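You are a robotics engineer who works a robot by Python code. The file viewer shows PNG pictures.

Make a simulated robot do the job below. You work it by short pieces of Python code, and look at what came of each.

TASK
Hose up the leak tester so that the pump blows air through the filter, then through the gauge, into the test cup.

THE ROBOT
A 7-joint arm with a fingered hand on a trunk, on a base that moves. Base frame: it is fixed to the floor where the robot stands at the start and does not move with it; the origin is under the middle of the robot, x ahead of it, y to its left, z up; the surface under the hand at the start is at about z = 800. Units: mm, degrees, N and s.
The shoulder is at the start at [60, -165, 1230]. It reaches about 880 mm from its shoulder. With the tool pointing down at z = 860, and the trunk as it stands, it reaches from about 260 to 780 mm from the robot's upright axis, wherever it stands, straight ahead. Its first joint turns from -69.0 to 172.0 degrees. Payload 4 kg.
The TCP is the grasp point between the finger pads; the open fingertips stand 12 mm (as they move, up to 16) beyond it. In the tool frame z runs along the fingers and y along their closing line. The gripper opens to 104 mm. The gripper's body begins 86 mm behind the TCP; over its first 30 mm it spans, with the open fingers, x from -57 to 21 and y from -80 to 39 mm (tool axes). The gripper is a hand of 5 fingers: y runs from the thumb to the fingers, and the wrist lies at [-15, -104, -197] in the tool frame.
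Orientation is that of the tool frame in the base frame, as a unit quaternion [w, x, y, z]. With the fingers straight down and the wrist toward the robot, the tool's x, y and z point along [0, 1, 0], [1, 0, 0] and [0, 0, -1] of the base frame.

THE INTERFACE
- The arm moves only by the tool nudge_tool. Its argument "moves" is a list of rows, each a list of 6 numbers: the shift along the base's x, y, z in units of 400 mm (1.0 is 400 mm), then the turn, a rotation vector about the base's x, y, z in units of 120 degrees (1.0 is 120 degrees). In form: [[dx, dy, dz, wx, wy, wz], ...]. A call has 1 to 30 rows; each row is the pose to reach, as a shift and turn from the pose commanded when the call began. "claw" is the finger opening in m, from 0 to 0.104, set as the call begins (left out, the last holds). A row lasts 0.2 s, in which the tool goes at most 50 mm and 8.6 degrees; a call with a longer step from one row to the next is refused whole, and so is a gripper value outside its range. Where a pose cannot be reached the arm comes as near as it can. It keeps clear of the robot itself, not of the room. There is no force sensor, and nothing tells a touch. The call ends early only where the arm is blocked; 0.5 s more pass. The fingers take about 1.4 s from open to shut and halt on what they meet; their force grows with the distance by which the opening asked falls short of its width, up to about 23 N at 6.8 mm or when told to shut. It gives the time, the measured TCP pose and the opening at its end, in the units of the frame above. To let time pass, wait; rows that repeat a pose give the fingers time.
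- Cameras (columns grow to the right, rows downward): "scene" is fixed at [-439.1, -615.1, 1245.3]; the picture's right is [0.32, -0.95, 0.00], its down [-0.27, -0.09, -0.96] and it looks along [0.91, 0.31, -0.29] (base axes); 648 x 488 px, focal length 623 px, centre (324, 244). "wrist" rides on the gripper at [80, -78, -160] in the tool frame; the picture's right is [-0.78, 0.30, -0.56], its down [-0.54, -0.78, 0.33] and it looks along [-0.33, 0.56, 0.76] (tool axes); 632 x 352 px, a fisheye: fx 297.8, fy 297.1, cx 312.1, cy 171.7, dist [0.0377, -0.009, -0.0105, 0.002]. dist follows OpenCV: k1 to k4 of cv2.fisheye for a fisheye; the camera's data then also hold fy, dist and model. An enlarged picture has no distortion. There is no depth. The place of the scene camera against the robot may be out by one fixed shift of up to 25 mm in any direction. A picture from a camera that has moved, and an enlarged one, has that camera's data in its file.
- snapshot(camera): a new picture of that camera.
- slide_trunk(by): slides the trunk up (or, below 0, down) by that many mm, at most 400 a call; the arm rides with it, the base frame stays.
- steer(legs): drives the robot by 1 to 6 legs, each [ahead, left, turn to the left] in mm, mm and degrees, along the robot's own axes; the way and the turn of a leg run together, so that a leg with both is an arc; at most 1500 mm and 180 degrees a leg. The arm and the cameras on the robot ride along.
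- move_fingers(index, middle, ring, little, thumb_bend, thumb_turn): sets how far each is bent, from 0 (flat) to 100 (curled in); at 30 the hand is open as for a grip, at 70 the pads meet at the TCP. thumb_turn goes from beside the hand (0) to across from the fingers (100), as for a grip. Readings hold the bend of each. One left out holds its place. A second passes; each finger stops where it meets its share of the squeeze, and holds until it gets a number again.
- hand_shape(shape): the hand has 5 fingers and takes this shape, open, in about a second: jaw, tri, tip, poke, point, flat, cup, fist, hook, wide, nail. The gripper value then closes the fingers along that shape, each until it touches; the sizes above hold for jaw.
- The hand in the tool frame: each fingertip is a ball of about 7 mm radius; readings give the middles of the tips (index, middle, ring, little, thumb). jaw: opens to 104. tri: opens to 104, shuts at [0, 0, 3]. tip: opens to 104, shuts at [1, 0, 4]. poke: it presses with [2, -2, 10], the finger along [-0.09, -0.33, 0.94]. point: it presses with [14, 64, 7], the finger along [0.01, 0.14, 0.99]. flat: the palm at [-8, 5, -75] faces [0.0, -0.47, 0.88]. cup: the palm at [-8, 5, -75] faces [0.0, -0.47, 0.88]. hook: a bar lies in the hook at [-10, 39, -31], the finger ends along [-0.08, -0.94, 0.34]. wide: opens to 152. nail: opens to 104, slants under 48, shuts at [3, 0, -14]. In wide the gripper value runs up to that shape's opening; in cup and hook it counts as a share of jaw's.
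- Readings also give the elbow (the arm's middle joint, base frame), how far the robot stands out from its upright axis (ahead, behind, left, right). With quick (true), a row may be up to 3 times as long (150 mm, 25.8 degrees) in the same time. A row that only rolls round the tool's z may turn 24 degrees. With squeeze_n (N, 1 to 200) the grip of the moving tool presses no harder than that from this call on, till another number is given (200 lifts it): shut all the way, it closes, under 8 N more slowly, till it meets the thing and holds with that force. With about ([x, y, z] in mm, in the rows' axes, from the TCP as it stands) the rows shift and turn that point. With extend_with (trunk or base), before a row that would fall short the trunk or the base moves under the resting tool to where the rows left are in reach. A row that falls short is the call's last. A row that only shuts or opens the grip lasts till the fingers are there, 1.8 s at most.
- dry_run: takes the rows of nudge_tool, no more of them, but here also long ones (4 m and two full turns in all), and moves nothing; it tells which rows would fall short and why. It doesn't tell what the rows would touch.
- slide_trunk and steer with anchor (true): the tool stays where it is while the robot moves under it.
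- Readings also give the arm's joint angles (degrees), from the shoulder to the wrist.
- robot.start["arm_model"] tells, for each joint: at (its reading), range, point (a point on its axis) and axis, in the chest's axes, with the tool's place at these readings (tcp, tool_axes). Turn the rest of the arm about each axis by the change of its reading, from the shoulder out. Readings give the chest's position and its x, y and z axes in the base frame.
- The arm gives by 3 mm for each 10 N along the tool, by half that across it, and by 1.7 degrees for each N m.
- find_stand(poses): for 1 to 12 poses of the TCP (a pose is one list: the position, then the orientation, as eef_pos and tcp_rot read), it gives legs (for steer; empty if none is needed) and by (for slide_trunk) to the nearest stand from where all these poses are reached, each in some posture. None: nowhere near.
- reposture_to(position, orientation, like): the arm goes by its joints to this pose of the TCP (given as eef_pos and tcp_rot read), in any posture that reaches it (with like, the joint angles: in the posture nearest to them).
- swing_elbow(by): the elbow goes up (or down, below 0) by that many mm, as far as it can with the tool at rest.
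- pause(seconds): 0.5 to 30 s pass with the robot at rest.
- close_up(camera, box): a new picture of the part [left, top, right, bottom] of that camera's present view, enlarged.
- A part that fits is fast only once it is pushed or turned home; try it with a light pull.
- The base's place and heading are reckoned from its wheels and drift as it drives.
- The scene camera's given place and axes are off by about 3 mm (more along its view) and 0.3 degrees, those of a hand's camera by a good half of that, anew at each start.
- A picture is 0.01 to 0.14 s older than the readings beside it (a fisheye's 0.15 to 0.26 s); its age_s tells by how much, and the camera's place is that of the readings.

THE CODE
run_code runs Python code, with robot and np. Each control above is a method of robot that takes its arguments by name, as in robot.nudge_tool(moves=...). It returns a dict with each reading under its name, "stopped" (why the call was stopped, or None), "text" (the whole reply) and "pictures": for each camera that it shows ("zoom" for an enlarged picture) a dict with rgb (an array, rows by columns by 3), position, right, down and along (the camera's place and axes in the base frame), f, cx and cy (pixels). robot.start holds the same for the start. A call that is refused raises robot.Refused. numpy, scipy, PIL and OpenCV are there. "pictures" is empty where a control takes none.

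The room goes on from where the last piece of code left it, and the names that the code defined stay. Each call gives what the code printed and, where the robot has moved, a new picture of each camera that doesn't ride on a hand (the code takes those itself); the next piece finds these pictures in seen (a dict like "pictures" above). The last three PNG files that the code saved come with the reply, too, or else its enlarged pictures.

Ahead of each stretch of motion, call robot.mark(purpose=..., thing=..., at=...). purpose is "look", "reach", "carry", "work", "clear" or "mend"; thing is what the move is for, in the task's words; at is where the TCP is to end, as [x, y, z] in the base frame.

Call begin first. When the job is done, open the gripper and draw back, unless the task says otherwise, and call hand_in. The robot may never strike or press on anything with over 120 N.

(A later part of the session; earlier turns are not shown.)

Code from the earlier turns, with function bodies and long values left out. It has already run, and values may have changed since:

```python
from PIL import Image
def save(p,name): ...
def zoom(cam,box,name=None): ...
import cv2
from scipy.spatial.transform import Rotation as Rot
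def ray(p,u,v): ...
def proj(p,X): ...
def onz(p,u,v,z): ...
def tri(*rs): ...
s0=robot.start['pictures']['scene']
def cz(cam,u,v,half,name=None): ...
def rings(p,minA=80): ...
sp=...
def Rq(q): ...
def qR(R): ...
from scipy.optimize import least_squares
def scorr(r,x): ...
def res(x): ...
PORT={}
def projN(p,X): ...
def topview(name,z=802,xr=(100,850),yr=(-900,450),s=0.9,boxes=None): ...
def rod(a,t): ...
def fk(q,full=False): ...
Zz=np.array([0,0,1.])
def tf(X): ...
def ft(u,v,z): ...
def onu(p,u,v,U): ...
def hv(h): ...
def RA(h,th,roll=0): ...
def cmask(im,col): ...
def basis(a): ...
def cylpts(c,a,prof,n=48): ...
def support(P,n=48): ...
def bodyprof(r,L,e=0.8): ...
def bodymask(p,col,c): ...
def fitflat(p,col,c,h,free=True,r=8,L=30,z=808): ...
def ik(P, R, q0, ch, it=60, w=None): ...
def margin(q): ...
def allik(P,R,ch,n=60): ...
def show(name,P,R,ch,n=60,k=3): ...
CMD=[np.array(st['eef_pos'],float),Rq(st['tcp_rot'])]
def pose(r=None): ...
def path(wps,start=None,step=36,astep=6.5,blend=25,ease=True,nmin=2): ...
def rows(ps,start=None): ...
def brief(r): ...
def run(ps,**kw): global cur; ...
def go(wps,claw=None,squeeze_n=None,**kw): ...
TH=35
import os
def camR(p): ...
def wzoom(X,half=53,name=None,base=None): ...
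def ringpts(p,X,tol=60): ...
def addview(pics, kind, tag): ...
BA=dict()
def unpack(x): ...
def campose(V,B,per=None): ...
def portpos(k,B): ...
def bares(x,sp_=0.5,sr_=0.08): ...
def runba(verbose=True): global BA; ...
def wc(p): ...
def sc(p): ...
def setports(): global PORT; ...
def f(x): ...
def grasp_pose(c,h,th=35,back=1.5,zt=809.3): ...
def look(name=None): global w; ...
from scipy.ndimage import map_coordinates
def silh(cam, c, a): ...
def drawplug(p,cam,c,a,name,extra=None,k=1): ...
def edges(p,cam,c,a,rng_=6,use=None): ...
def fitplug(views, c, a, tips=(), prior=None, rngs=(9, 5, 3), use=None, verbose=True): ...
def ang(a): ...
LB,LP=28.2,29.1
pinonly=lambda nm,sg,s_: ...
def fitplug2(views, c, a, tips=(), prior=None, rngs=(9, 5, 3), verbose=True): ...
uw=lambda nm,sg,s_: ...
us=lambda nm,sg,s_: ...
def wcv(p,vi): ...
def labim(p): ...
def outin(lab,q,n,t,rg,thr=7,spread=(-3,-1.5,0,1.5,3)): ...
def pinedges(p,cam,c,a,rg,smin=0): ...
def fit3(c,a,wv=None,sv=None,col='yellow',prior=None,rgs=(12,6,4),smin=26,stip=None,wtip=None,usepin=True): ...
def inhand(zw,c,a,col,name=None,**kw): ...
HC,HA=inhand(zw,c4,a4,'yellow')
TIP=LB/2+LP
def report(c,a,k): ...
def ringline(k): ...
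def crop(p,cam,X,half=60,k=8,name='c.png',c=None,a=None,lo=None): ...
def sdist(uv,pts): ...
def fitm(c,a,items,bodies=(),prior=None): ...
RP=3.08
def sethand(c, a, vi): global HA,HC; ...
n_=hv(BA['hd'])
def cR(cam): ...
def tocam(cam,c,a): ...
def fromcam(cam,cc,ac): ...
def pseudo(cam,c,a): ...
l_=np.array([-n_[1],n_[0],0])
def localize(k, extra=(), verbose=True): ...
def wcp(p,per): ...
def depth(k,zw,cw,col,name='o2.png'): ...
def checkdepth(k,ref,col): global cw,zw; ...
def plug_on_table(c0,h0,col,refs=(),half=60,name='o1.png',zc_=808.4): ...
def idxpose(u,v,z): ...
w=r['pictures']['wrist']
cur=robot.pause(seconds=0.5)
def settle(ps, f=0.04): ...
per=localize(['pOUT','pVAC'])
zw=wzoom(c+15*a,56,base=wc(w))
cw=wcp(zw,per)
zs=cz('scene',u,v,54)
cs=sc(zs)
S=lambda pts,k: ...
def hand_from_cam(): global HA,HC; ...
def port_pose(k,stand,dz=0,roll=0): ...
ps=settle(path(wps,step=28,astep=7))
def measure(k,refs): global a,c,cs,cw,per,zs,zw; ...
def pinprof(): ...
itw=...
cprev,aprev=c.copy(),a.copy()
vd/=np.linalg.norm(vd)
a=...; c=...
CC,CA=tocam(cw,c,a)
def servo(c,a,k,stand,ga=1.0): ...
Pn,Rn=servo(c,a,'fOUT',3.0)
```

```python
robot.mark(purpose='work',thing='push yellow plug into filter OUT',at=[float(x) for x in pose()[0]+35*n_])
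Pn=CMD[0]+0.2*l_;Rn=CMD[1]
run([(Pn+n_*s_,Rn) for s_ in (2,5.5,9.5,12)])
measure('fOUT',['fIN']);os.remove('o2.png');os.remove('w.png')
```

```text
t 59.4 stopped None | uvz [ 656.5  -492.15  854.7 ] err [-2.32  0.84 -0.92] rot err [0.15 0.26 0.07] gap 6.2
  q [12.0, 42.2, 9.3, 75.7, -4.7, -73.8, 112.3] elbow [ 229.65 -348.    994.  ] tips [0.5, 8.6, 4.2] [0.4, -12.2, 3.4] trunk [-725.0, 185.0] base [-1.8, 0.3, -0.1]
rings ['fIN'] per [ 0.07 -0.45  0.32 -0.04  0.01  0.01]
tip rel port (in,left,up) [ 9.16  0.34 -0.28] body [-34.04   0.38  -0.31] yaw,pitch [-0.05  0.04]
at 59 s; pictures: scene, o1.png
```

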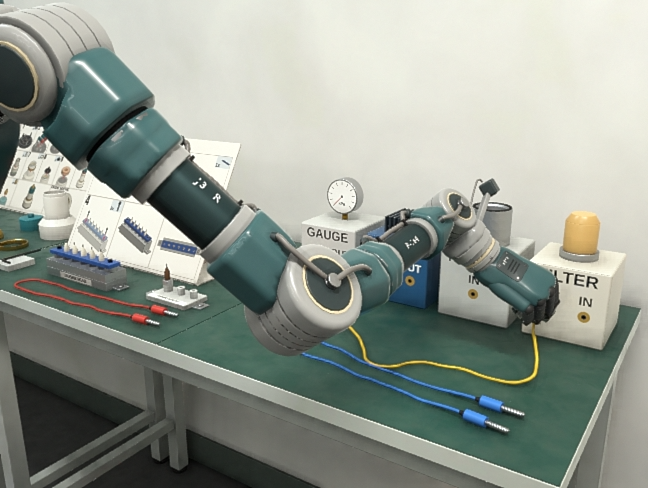

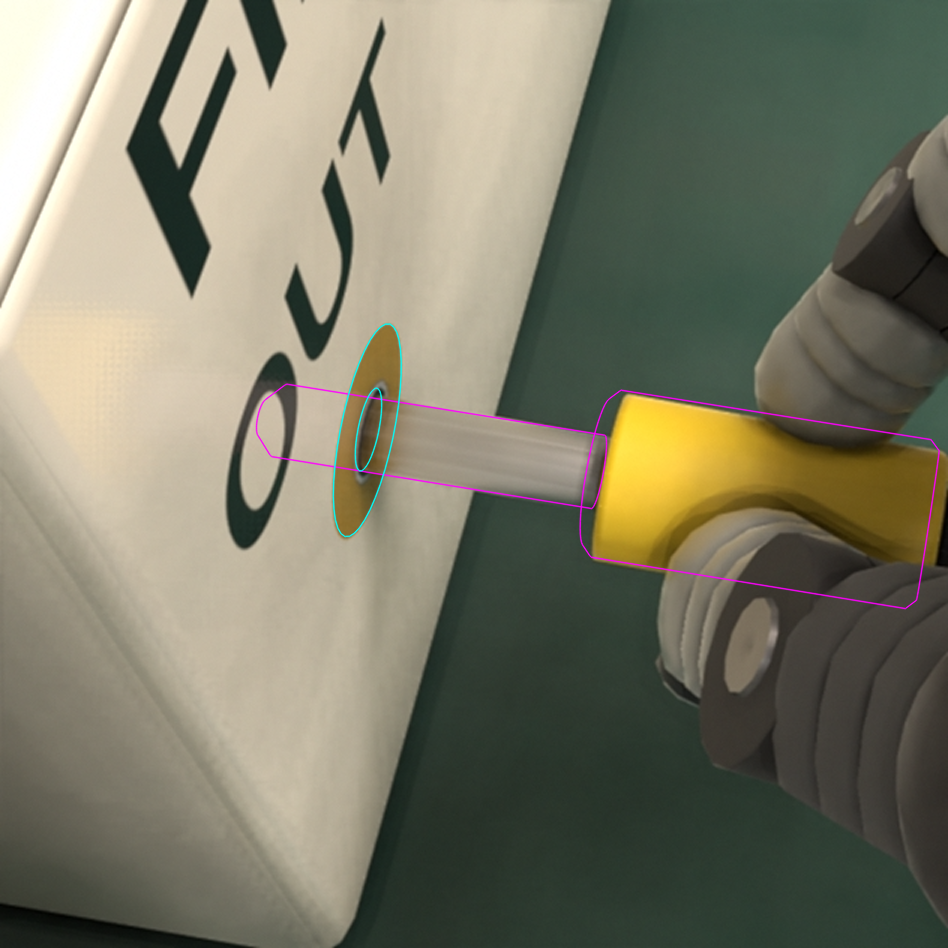

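```python
Pn=CMD[0]-0.2*l_+[0,0,0.3]
run([(Pn+n_*s_,Rn) for s_ in (4,9.5,15,20,24,27,28.7,29)])
def seated(k,refs,col):
    global zw,cw
    look();per=localize(refs);zw=wzoom(PORT[k]-10*n_,53,base=wc(w));cw=wcp(zw,per)
    c,a=fromcam(cw,CC,CA);report(c,a,k)
    Image.fromarray(cv2.resize(zw['rgb'],None,fx=1.5,fy=1.5,interpolation=cv2.INTER_CUBIC)).save('o1.png')
seated('fOUT',['fIN'],'yellow')
```

```text
t 61.5 stopped None | uvz [ 687.26 -492.51  857.2 ] err [-0.55  0.71  1.28] rot err [ 0.15  0.11 -0.05] gap 4.0
  q [19.5, 41.5, 6.2, 68.0, -6.4, -71.3, 111.3] elbow [ 261.89 -338.12  997.1 ] tips [1.6, 3.9, 2.8] [0.2, -7.2, 2.3] trunk [-725.0, 185.0] base [-1.8, 0.3, -0.1]
rings [] per [0. 0. 0. 0. 0. 0.]
tip rel port (in,left,up) [38.43  0.83  0.88] body [-4.77  0.85  0.74] yaw,pitch [-0.03  0.19]
at 61 s; pictures: scene, o1.png
```

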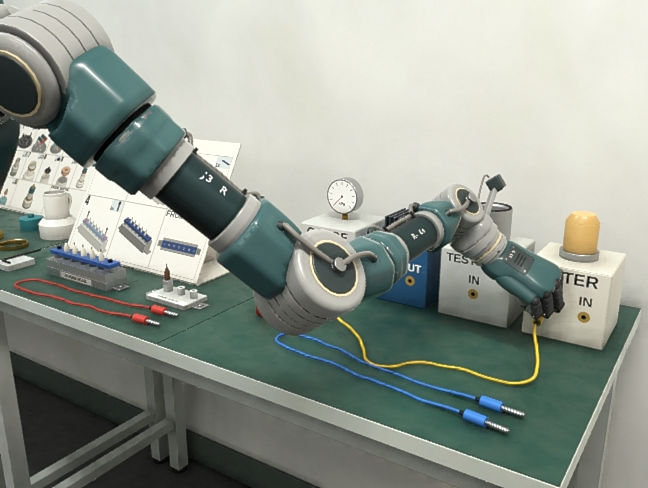

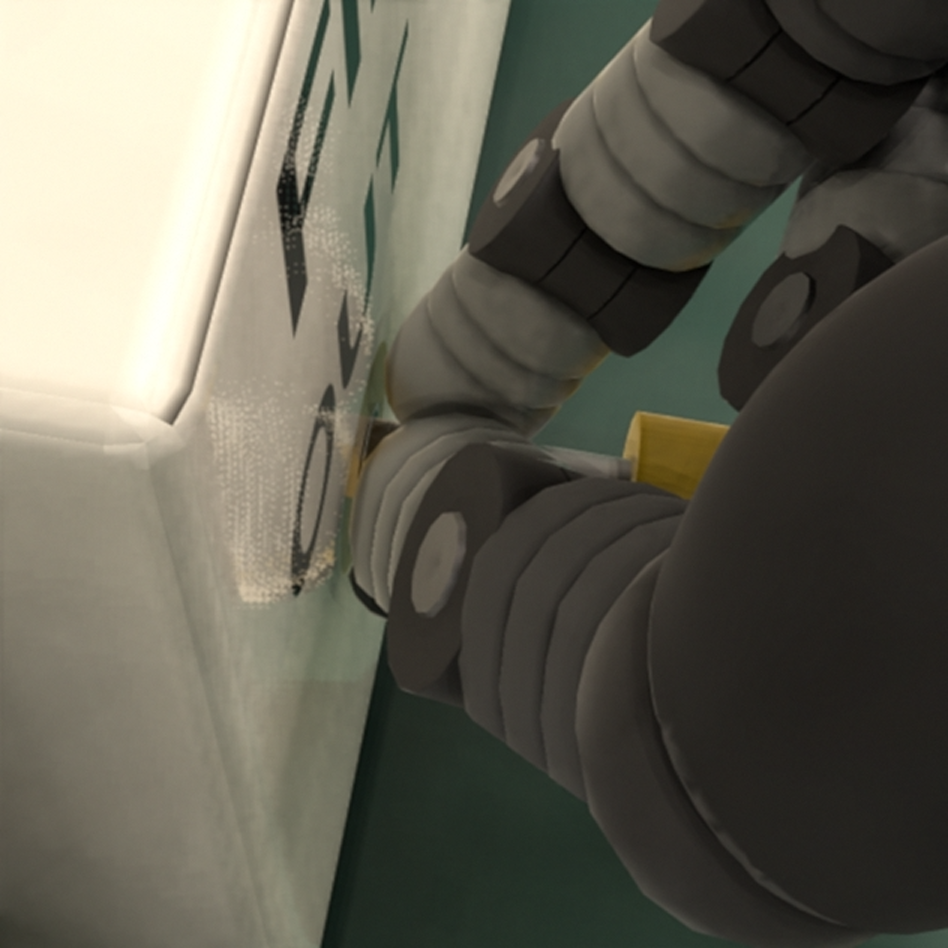

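```python
print(cur['text'])
look('w.png')
z=cz('scene',544,312,54);Image.fromarray(cv2.resize(z['rgb'],None,fx=2,fy=2,interpolation=cv2.INTER_CUBIC)).save('o2.png')
zw=wzoom(PORT['fOUT']-20*n_,53,base=wc(w));cw=wc(zw)
im=cv2.resize(zw['rgb'],None,fx=1.5,fy=1.5,interpolation=cv2.INTER_CUBIC);zw2=dict(zw);zw2['rgb']=np.clip((zw['rgb']/255.)**0.7*255,0,255).astype(np.uint8)
drawplug(zw2,cw,PORT['fOUT']-(TIP-7)*n_,n_,'o1.png',k=1.5,extra=ringline('fOUT'))
```

```text
t: 61.5
eef_pos: [534.3, -655.3, 857.2]
tcp_rot: [0.06, 0.937, -0.197, 0.282]
finger_gap: 4.0
shape: tip
bend: [71.0, 94.0, 96.0, 97.0, 68.0, 100.0]
fingertips: [[1.6, 3.9, 2.8], [-9.3, -3.9, -48.9], [-24.6, -6.7, -56.6], [-35.6, -8.3, -63.0], [0.2, -7.2, 2.3]]
joint angles: [19.5, 41.5, 6.2, 68.0, -6.4, -71.3, 111.3]
elbow: [164.2, -394.9, 997.1]
joints allow a turn about the tool's z of: [80.0, -160.0]
trunk travel left (down, up): [-725.0, 185.0]
robot x, y, heading: [-1.8, 0.3, -0.1]
stands out: [549.0, 240.0, 240.0, 686.0]
chest position: [2.4, -5.2, 1230.2]
chest axes: [[1.0, 0.0, -0.0013], [0.0, 1.0, 0.0032], [0.0013, -0.0032, 1.0]]
at 61 s; pictures: w.png, o2.png, o1.png
```

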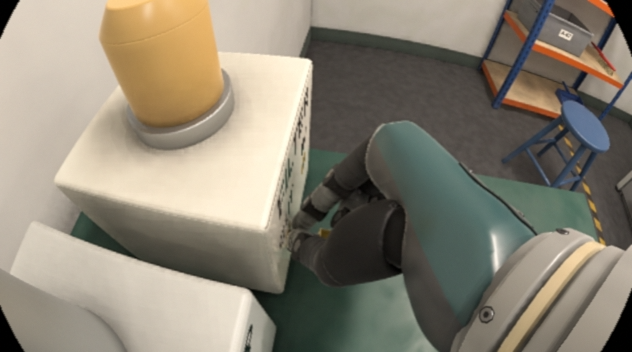

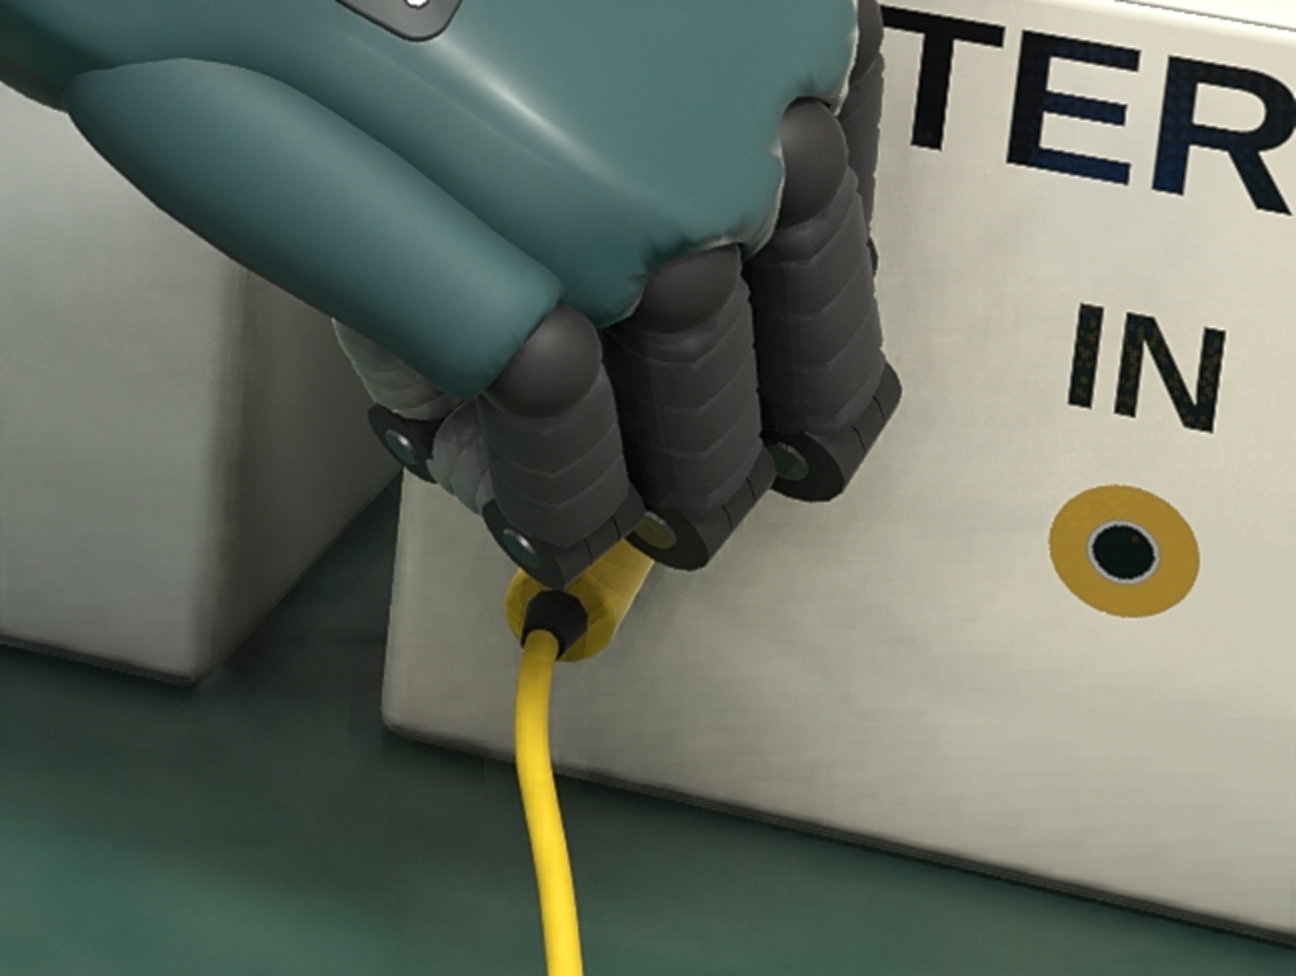

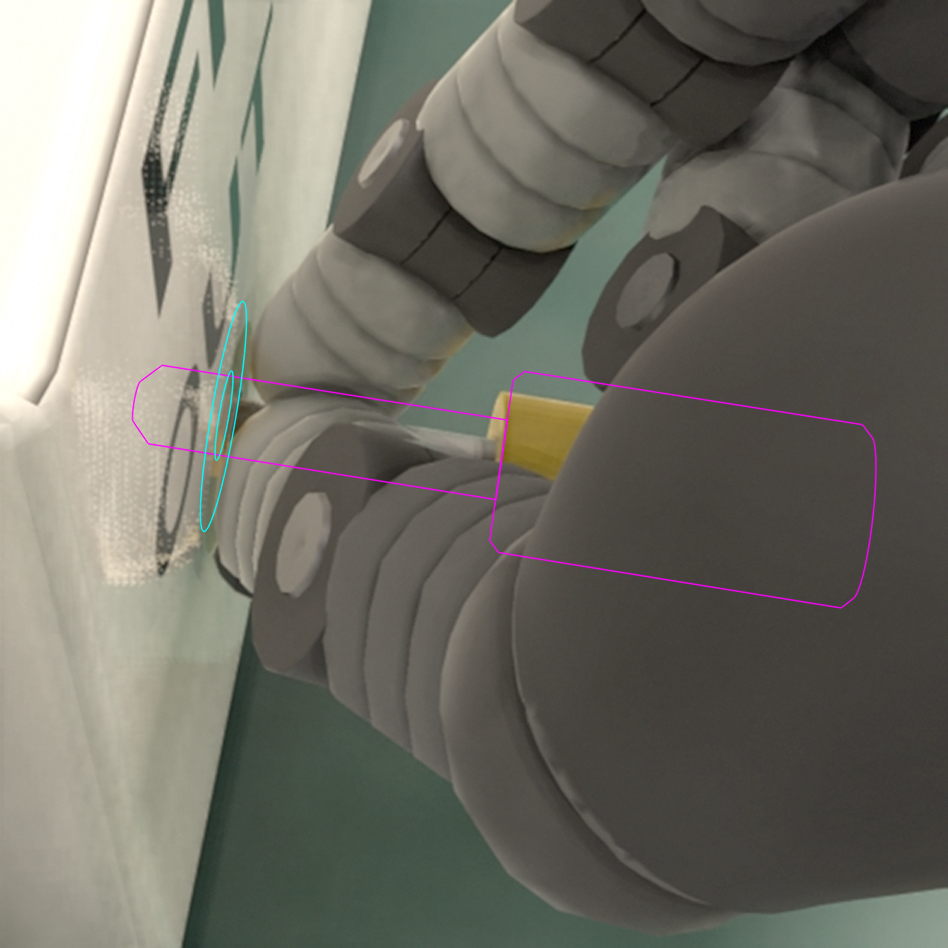

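```python
cs=sc(z)
itsb=(cs,'body',S([(506,600),(512,628),(565,660),(600,652),(622,618),(648,572),(512,578)],2),0.6)
itwb=(cw,'body',S([(505,394),(550,399),(590,405),(490,425)],1.5),2.0)
itw=(cw,'pin',S([(410,426),(470,436),(250,402)],1.5),2.5)
def through(cc,aa,k='fOUT',sig=0.5):
    t=((PORT[k]-cc)@n_)/(aa@n_);d=cc+aa*t-PORT[k];return [d@l_/sig,d[2]/sig]
c,a=fitm(PORT['fOUT']-36*n_-[0,0,4],n_*0.99+Zz*0.14,[itsb,itwb,itw],prior=through);report(c,a,'fOUT')
P,R=pose()
for i in(0,4):
    I=P+R.apply(cur['fingertips'][i])-PORT['fOUT'];print(I@n_,I@l_,I[2])
drawplug(zw2,cw,c,a,'o1.png',k=1.5,extra=ringline('fOUT'));drawplug(z,cs,c,a,'o2.png',k=2,extra=ringline('fOUT'))
```

```text
res [-1.  -1.  -1.2  0.  -0.2  3.   0.5]
   res [-1.9 -3.5 -4.3 -0.2]
   res [-0.2 -1.3  2.3]
   res [ 3.6 -4.5]
tip rel port (in,left,up) [ 7.58  2.49 -1.9 ] body [-35.41  -1.28  -3.81] yaw,pitch [5.01 2.53]
-5.478729961481404 -4.789184218697257 4.222256036893668
-5.258616637483167 6.401613312004621 3.8513102842099443
at 61 s; pictures: o1.png, o2.png
```

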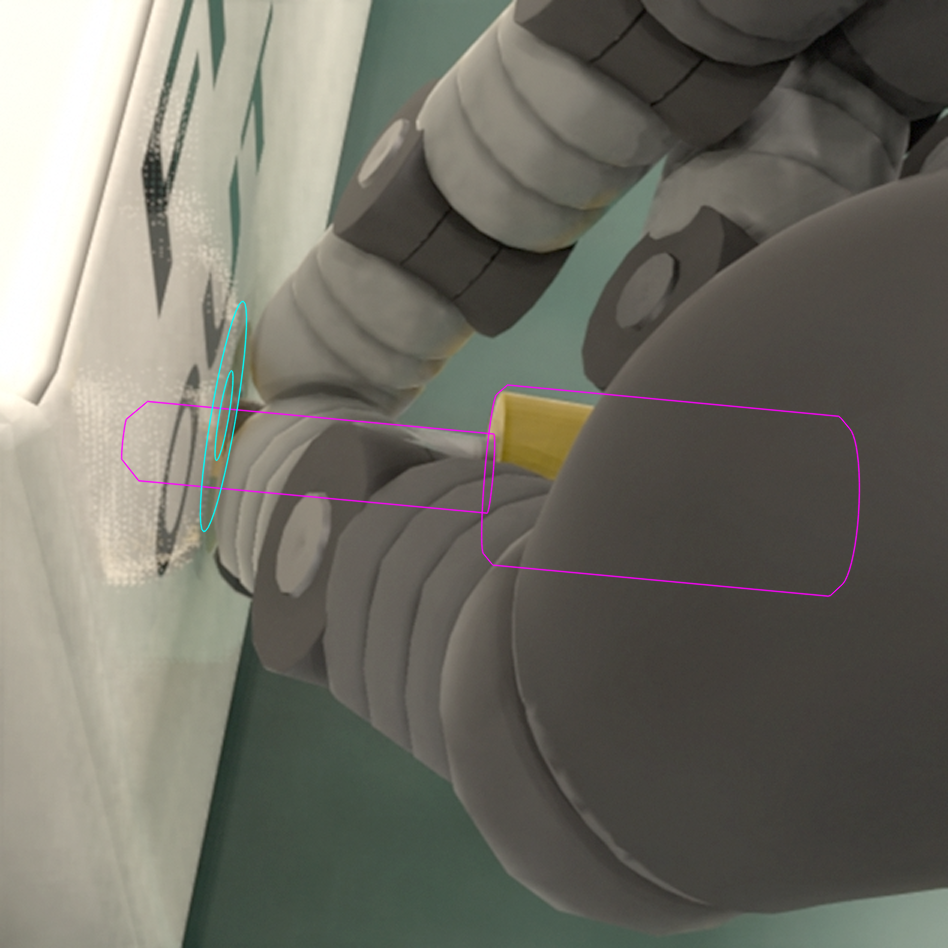

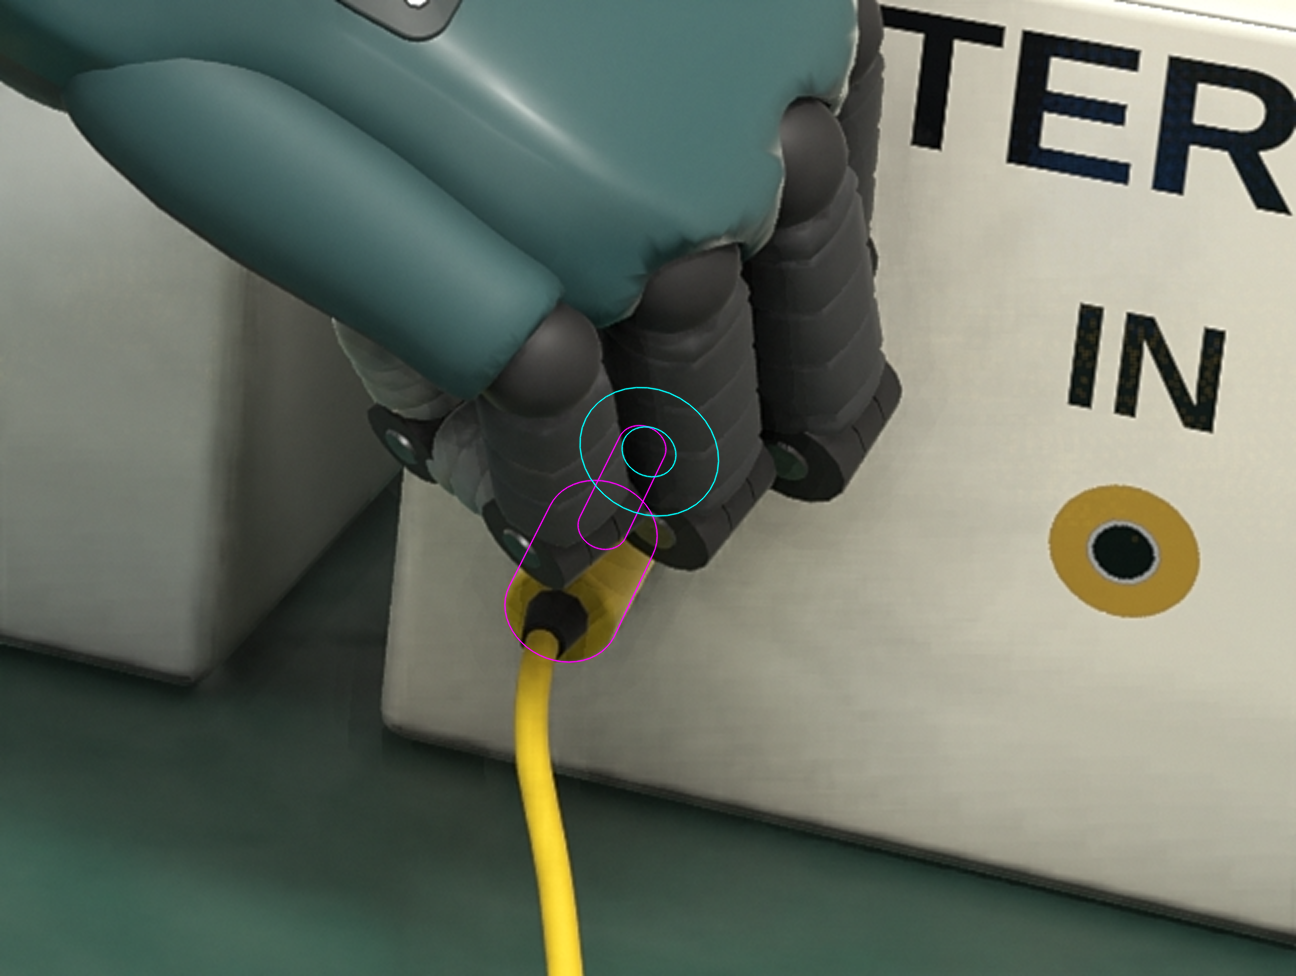

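```python
RI=RA(BA['hd'],TH);TIPC=np.array([1.0,-0.8,3.6]);ERR=ft(-2.0,0.8,-0.3)
def tips_at(k,back,left=0,up=0,R=None):
    R=R or RI;return PORT[k]-back*n_+left*l_+[0,0,up]-R.apply(TIPC)-ERR,R
Pt,Rt=tips_at('fOUT',59,-0.5,-3.5)
robot.mark(purpose='mend',thing='yellow plug stuck part way in filter OUT: take it from behind',at=[float(x) for x in Pt])
P0_,R0_=CMD[0].copy(),CMD[1]
ps=[(P0_,R0_),(P0_-0.7*n_,R0_),(P0_-2*n_,R0_)];ps+=settle(path([(Pt,Rt)],start=ps[-1],step=16))
run(ps,claw=0.027)
look('w.png');per=localize(['fOUT','fIN']);P,R=pose()
zw=wzoom(PORT['fOUT']-32*n_,56,base=wc(w));cw=wcp(zw,per)
c=PORT['fOUT']-35.5*n_-[0,0,3.5];a=(PORT['fOUT']-c)/np.linalg.norm(PORT['fOUT']-c)
drawplug(zw,cw,c,a,'o1.png',k=1.5,extra=ringline('fOUT'))
```

```text
t 64.4 stopped None | uvz [ 632.11 -493.17  849.4 ] err [-3.01  0.88 -1.31] rot err [ 0.21  0.22 -0.26] gap 24.5
  q [0.8, 44.5, 14.2, 82.8, 1.6, -67.0, 109.1] elbow [ 188.17 -371.18  994.5 ] tips [-0.1, 20.3, 4.0] [0.8, -21.9, 3.3] trunk [-725.0, 185.0] base [-1.8, 0.3, -0.1]
rings ['fIN'] per [-0.49 -3.79 -3.65 -0.13 -0.22  0.17]
at 64 s; pictures: scene, w.png, o1.png
```

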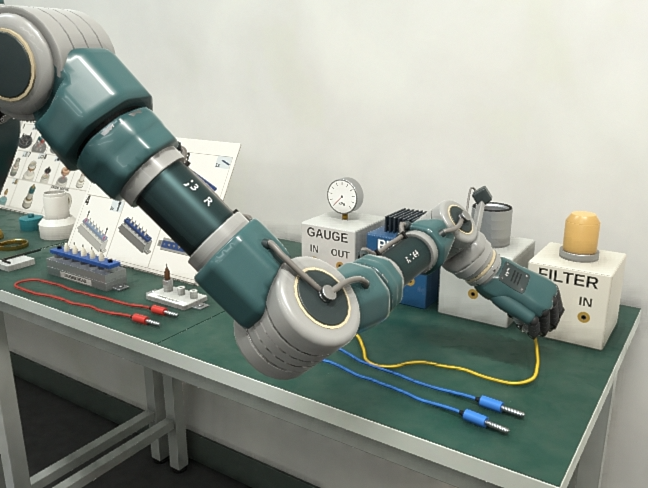

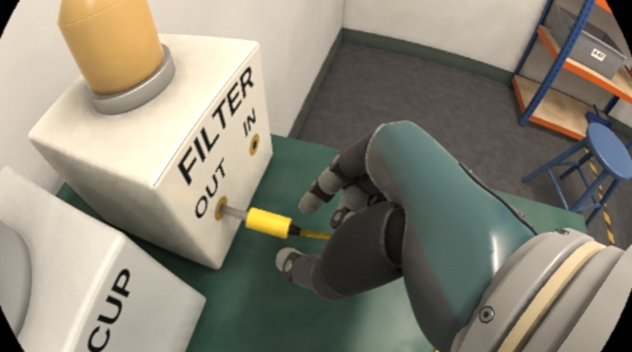

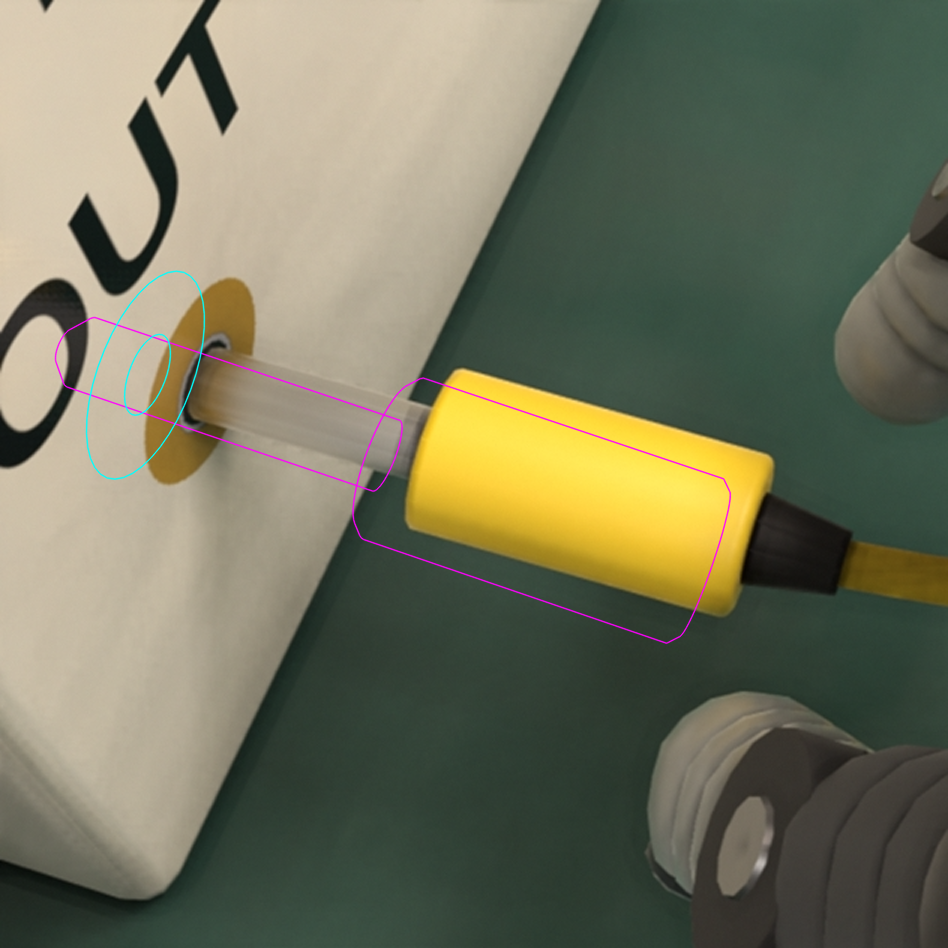

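```python
def ringedge(p,cam,k,rg):
    im=cv2.GaussianBlur(p['rgb'],(0,0),0.8).astype(float);sm=im.sum(2)+30
    yel=((im[...,0]+im[...,1])/2-im[...,2])/sm*300
    n=hv(BA['hd']);l=np.array([-n[1],n[0],0]);pts=[]
    for t in np.linspace(0,2*np.pi,48,endpoint=False):
        e=np.cos(t)*l+np.sin(t)*Zz;tg=-np.sin(t)*l+np.cos(t)*Zz
        q=proj(cam,PORT[k]+9*e);tt=proj(cam,PORT[k]+9*e+0.1*tg)-q;tt/=np.linalg.norm(tt);nn=np.array([-tt[1],tt[0]]);nn*=np.sign(nn@(proj(cam,PORT[k]+10*e)-q))
        s=np.arange(-rg,rg+0.01,0.25);v=map_coordinates(yel,[q[1]+s*nn[1],q[0]+s*nn[0]],order=1,mode='nearest')
        g=-np.gradient(v)*4;j=int(np.argmax(g))
        if g[j]<5 or j<8 or j>len(s)-9: continue
        ww=np.clip(g[j-8:j+9],0,None);pts.append(q+nn*(ww@s[j-8:j+9])/ww.sum())
    return np.array(pts)
def localize(ks,verbose=True):
    n=hv(BA['hd']);ks=[ks] if isinstance(ks,str) else ks
    pics={k:wzoom(PORT[k],base=wc(w)) for k in ks}
    V=dict(kind='wrist',pos=np.array(w['position'],float),R=camR(w));x=np.zeros(6)
    for rg in(22,12,6,5):
        obs=[]
        for k,p in pics.items():
            cam=wcp(p,x);Pp=ringedge(p,cam,k,rg)
            if len(Pp)>12: obs.append((k,np.c_[(Pp[:,0]-cam['cx'])/p['f'],(Pp[:,1]-cam['cy'])/p['f'],np.ones(len(Pp))]))
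        def f(x,raw=False):
            pos,Rm=campose(V,BA,x);o=[]
            for kk,D in obs:
                d=D@Rm.T;C=PORT[kk];t=((C-pos)@n)/(d@n);X=pos+d*t[:,None];rv=X-C;rr=np.linalg.norm(rv,axis=1)
                e=rv/rr[:,None];m=np.cross(np.cross(n,e),d);m/=np.linalg.norm(m,axis=1)[:,None]
                o.append((rr-BA['r'])*np.abs((m*e).sum(1))/(np.linalg.norm(C-pos)*0.0009))
            if raw: return o
            r=np.concatenate(o) if o else np.zeros(0);fs=max(1.0,rg/5)
            return np.r_[np.sign(r)*fs*np.sqrt(np.log1p((r/fs)**2)),x[:3]/0.7,x[3:]/0.1]
        x=least_squares(f,x).x
    if verbose: print('rings',[(o,len(r),round(float(np.median(np.abs(r))),2)) for (o,_),r in zip(obs,f(x,True))],'per',x)
    return x
per=localize(['fOUT']);per=localize(['fOUT','fIN']);cw=wcp(zw,per)
itw=(cw,'pin',S([(410,401),(372,470),(240,354),(222,431)],1.5),1.5)
c,a=fitm(c,a,[itw],[(zw,cw,'yellow')],prior=lambda cc,aa:through(cc,aa,'fOUT',0.3));report(c,a,'fOUT')
drawplug(zw,cw,c,a,'o1.png',k=1.5,extra=ringline('fOUT'))
rear=c-a*(LB/2+6.5);d=rear-PORT['fOUT'];print('relief',d@n_,d@l_,d[2])
def tipsrel(k,cam):
    # fingertips by way of the located camera
    P,R=pose();Mt=R.inv().as_matrix()@camR(w);pos=np.array([80.0,-77.3,-160.4])+Mt@BA['he'][:3];Mt=Mt@Rot.from_rotvec(np.radians(BA['he'][3:])).as_matrix()
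    out=[]
    for i in(0,4):
        X=cam['position']+cR(cam)@(Mt.T@(np.array(cur['fingertips'][i])-pos))-PORT[k];out.append(np.array([X@n_,X@l_,X[2]]))
    print('tips (in,left,up)',out[0],out[1]);return out
tipsrel('fOUT',cw)
z=wzoom(PORT['fIN'],53,'o2.png',base=wc(w))
```

```text
rings [] per [0. 0. 0. 0. 0. 0.]
rings [] per [-0.  0. -0.  0.  0.  0.]
   res [ 0.1  1.  -0.2  2.5]
   res 0.44
   res [ 5.1 -1.2]
tip rel port (in,left,up) [ 3.53  1.62 -0.22] body [-39.62   0.4   -2.  ] yaw,pitch [1.62 2.36]
relief -60.19325442236207 -0.19396429881257174 -2.847541274409764
tips (in,left,up) [-60.54 -20.2   -3.53] [-60.01  21.99  -2.33]
at 64 s; pictures: o1.png, o2.png
```

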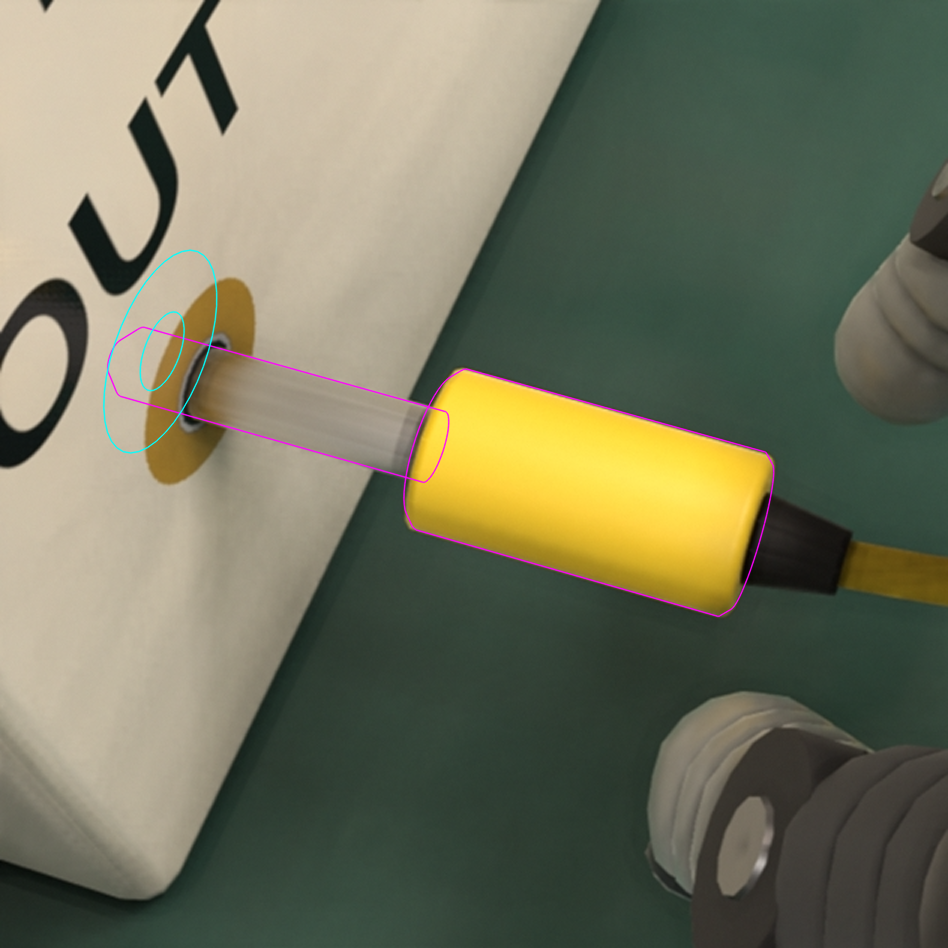

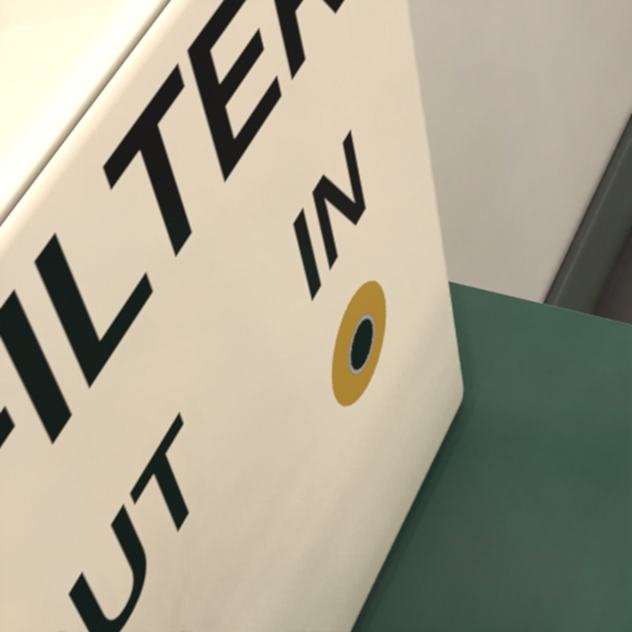

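```python
z=cz('scene',*sp['fIN'],54);P_=ringpts(sc(z),PORT['fIN']);print('scene fIN shift px',P_.mean(0)-0.5-proj(sc(z),PORT['fIN']))
cur=robot.pause(seconds=0.5);brief(cur)
look();per=localize(['fOUT','fIN'])
zw=wzoom(PORT['fOUT']-32*n_,56,base=wc(w));cw=wcp(zw,per)
c=PORT['fOUT']-35.5*n_-[0,0,1.5];a=(PORT['fOUT']-c)/np.linalg.norm(PORT['fOUT']-c)
drawplug(zw,cw,c,a,'o1.png',k=1.5,extra=ringline('fOUT'))
```

```text
scene fIN shift px [ 0.22 -0.07]
t 64.9 stopped None | uvz [ 632.47 -492.97  849.1 ] err [-2.65  1.08 -1.61] rot err [ 0.21  0.22 -0.26] gap 24.5
  q [0.9, 44.5, 14.1, 82.8, 1.6, -67.0, 109.1] elbow [ 188.17 -371.18  994.5 ] tips [-0.1, 20.3, 4.0] [0.8, -21.9, 3.3] trunk [-725.0, 185.0] base [-1.8, 0.3, -0.1]
rings [('fOUT', 43, 0.23), ('fIN', 48, 0.25)] per [ 0.44 -1.11  0.25 -0.03  0.03  0.02]
at 65 s; pictures: scene, o1.png
```

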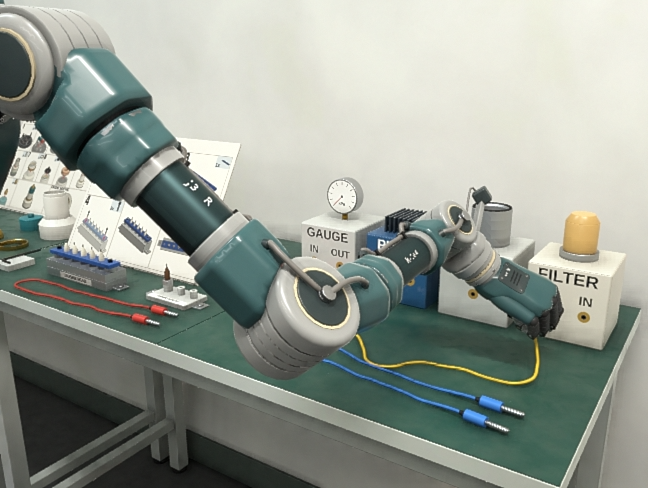

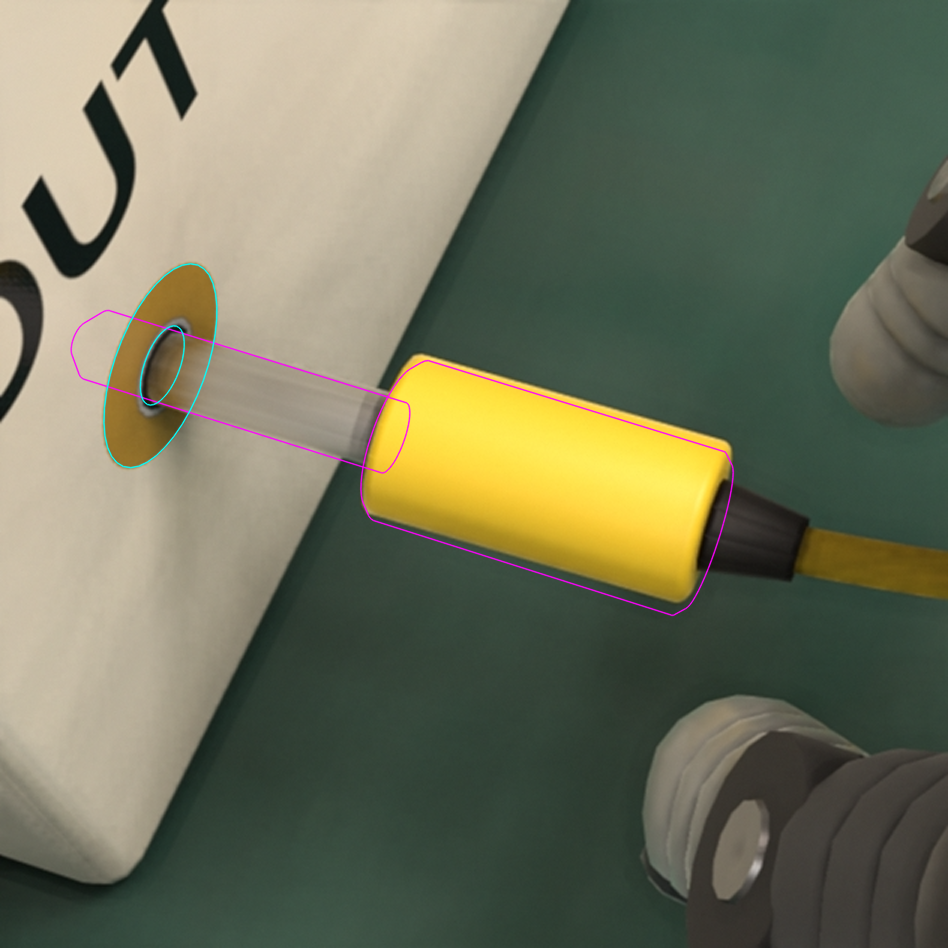

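```python
c,a=fitm(c,a,[],[(zw,cw,'yellow')],prior=lambda cc,aa:through(cc,aa,'fOUT',0.3));report(c,a,'fOUT')
drawplug(zw,cw,c,a,'o1.png',k=1.5,extra=ringline('fOUT'))
rear=c-a*(LB/2+6.5);d=rear-PORT['fOUT'];print('relief',d@n_,d@l_,d[2])
tipsrel('fOUT',cw);
```

```text
res 0.34
   res [0.3 0.7]
tip rel port (in,left,up) [7.96 0.28 0.62] body [-35.17  -0.8   -1.55] yaw,pitch [1.43 2.88]
relief -55.74112332871329 -1.3270854432379924 -2.585349216724694
tips (in,left,up) [-59.38 -21.14  -3.42] [-58.87  21.05  -2.25]
at 65 s; pictures: o1.png
```

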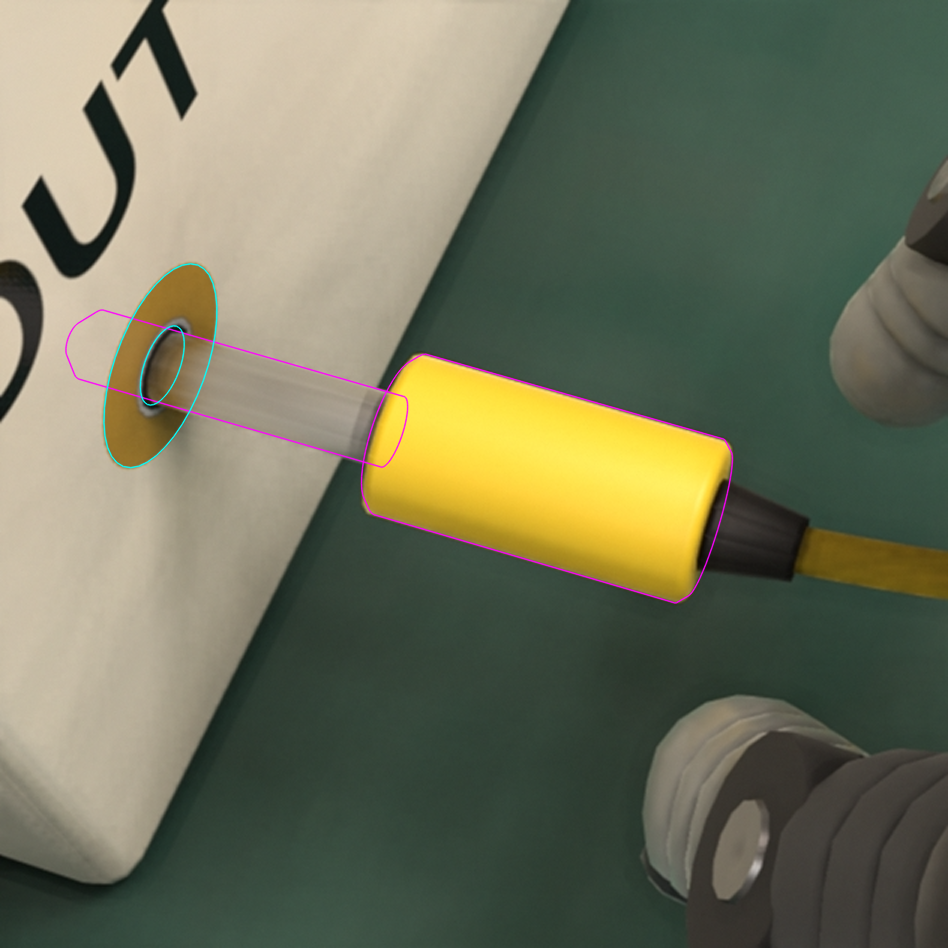

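```python
Pn=CMD[0]+1.2*n_-0.7*l_+[0,0,0.2]
run([(Pn,CMD[1])]*4,claw=0.0,squeeze_n=9)
cur=robot.pause(seconds=0.5);brief(cur)
def state(k,refs,col,c0=None,name='o1.png',back=32):
    global zw,cw,c,a,per
    look();per=localize(refs);zw=wzoom(PORT[k]-back*n_,56,base=wc(w));cw=wcp(zw,per)
    c0=c if c0 is None else c0;a0=(PORT[k]-c0)/np.linalg.norm(PORT[k]-c0)
    c,a=fitm(c0,a0,[],[(zw,cw,col)],prior=lambda cc,aa:through(cc,aa,k,0.3)+[(aa@l_)/0.05,aa[2]/0.05]);report(c,a,k)
    drawplug(zw,cw,c,a,name,k=1.5,extra=ringline(k));return tipsrel(k,cw)
state('fOUT',['fOUT','fIN'],'yellow');
```

```text
t 66.2 stopped None | uvz [ 635.09 -493.82  850.5 ] err [-1.24  0.94 -0.41] rot err [ 0.21  0.22 -0.26] gap 0.0
  q [1.3, 44.5, 13.9, 82.2, 1.6, -66.8, 108.9] elbow [ 187.62 -371.43  992.1 ] tips [0.4, 7.3, 3.9] [-0.7, -8.5, 4.1] trunk [-725.0, 185.0] base [-1.8, 0.3, -0.1]
t 66.7 stopped None | uvz [ 634.87 -493.77  850.5 ] err [-1.46  0.98 -0.41] rot err [ 0.21  0.22 -0.26] gap 0.0
  q [1.3, 44.5, 13.9, 82.2, 1.6, -66.8, 108.9] elbow [ 187.62 -371.43  992.1 ] tips [2.6, 7.8, 4.5] [-0.7, -8.5, 4.1] trunk [-725.0, 185.0] base [-1.8, 0.3, -0.1]
rings [('fOUT', 43, 0.17), ('fIN', 48, 0.23)] per [ 0.25 -0.37  0.53 -0.03  0.05  0.03]
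   res 0.39
   res [0.1 0.5 0.8 1. ]
tip rel port (in,left,up) [8.1  0.36 0.57] body [-35.01  -1.38  -1.62] yaw,pitch [2.3 2.9]
tips (in,left,up) [-55.18  -9.81  -2.4 ] [-58.06   6.5   -3.92]
at 67 s; pictures: scene, o1.png
```

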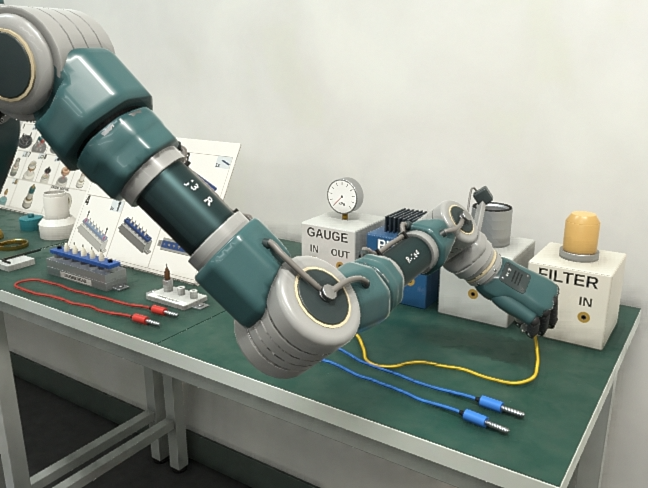

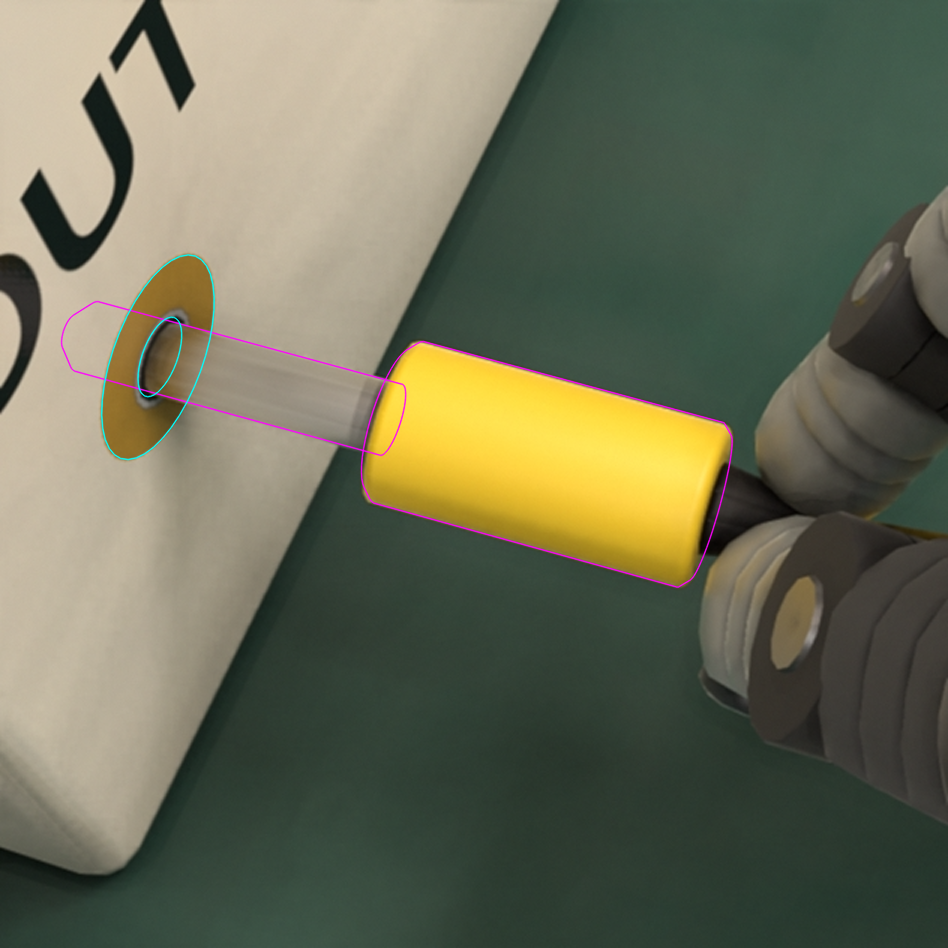

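```python
robot.mark(purpose='work',thing='push yellow plug into filter OUT',at=[float(x) for x in pose()[0]+24*n_])
Pn=CMD[0]+1.9*l_+[0,0,1.9]
run([(Pn+n_*s_,CMD[1]) for s_ in (0.5,3,7,11,13)])
cur=robot.pause(seconds=0.5);brief(cur)
state('fOUT',['fOUT','fIN'],'yellow',c0=c+6*n_,back=26);
```

```text
t 67.9 stopped None | uvz [ 640.44 -493.71  853.5 ] err [-8.88 -0.84  0.69] rot err [ 0.05  0.61 -0.33] gap 0.0
  q [3.9, 44.5, 12.6, 80.3, 1.2, -67.1, 108.2] elbow [ 200.45 -366.39  994.  ] tips [1.7, 6.8, 3.9] [-4.2, -7.0, 3.0] trunk [-725.0, 185.0] base [-2.0, 0.4, -0.2]
t 68.4 stopped None | uvz [ 640.61 -493.56  853.5 ] err [-8.72 -0.69  0.69] rot err [-0.06  0.62 -0.36] gap 0.0
  q [3.8, 44.5, 12.6, 80.3, 1.2, -67.1, 108.2] elbow [ 200.45 -366.39  994.  ] tips [1.7, 6.8, 3.9] [-4.2, -7.0, 3.0] trunk [-725.0, 185.0] base [-2.0, 0.3, -0.1]
rings [('fOUT', 43, 0.15), ('fIN', 48, 0.24)] per [ 0.42 -0.99  0.35 -0.04  0.04  0.03]
   res 0.66
   res [-0.4  0.5  1.   1.2]
tip rel port (in,left,up) [8.85 0.31 0.67] body [-34.22  -1.81  -1.93] yaw,pitch [2.81 3.46]
tips (in,left,up) [-50.32  -9.     1.22] [-55.62   4.82  -1.44]
at 68 s; pictures: scene, o1.png
```

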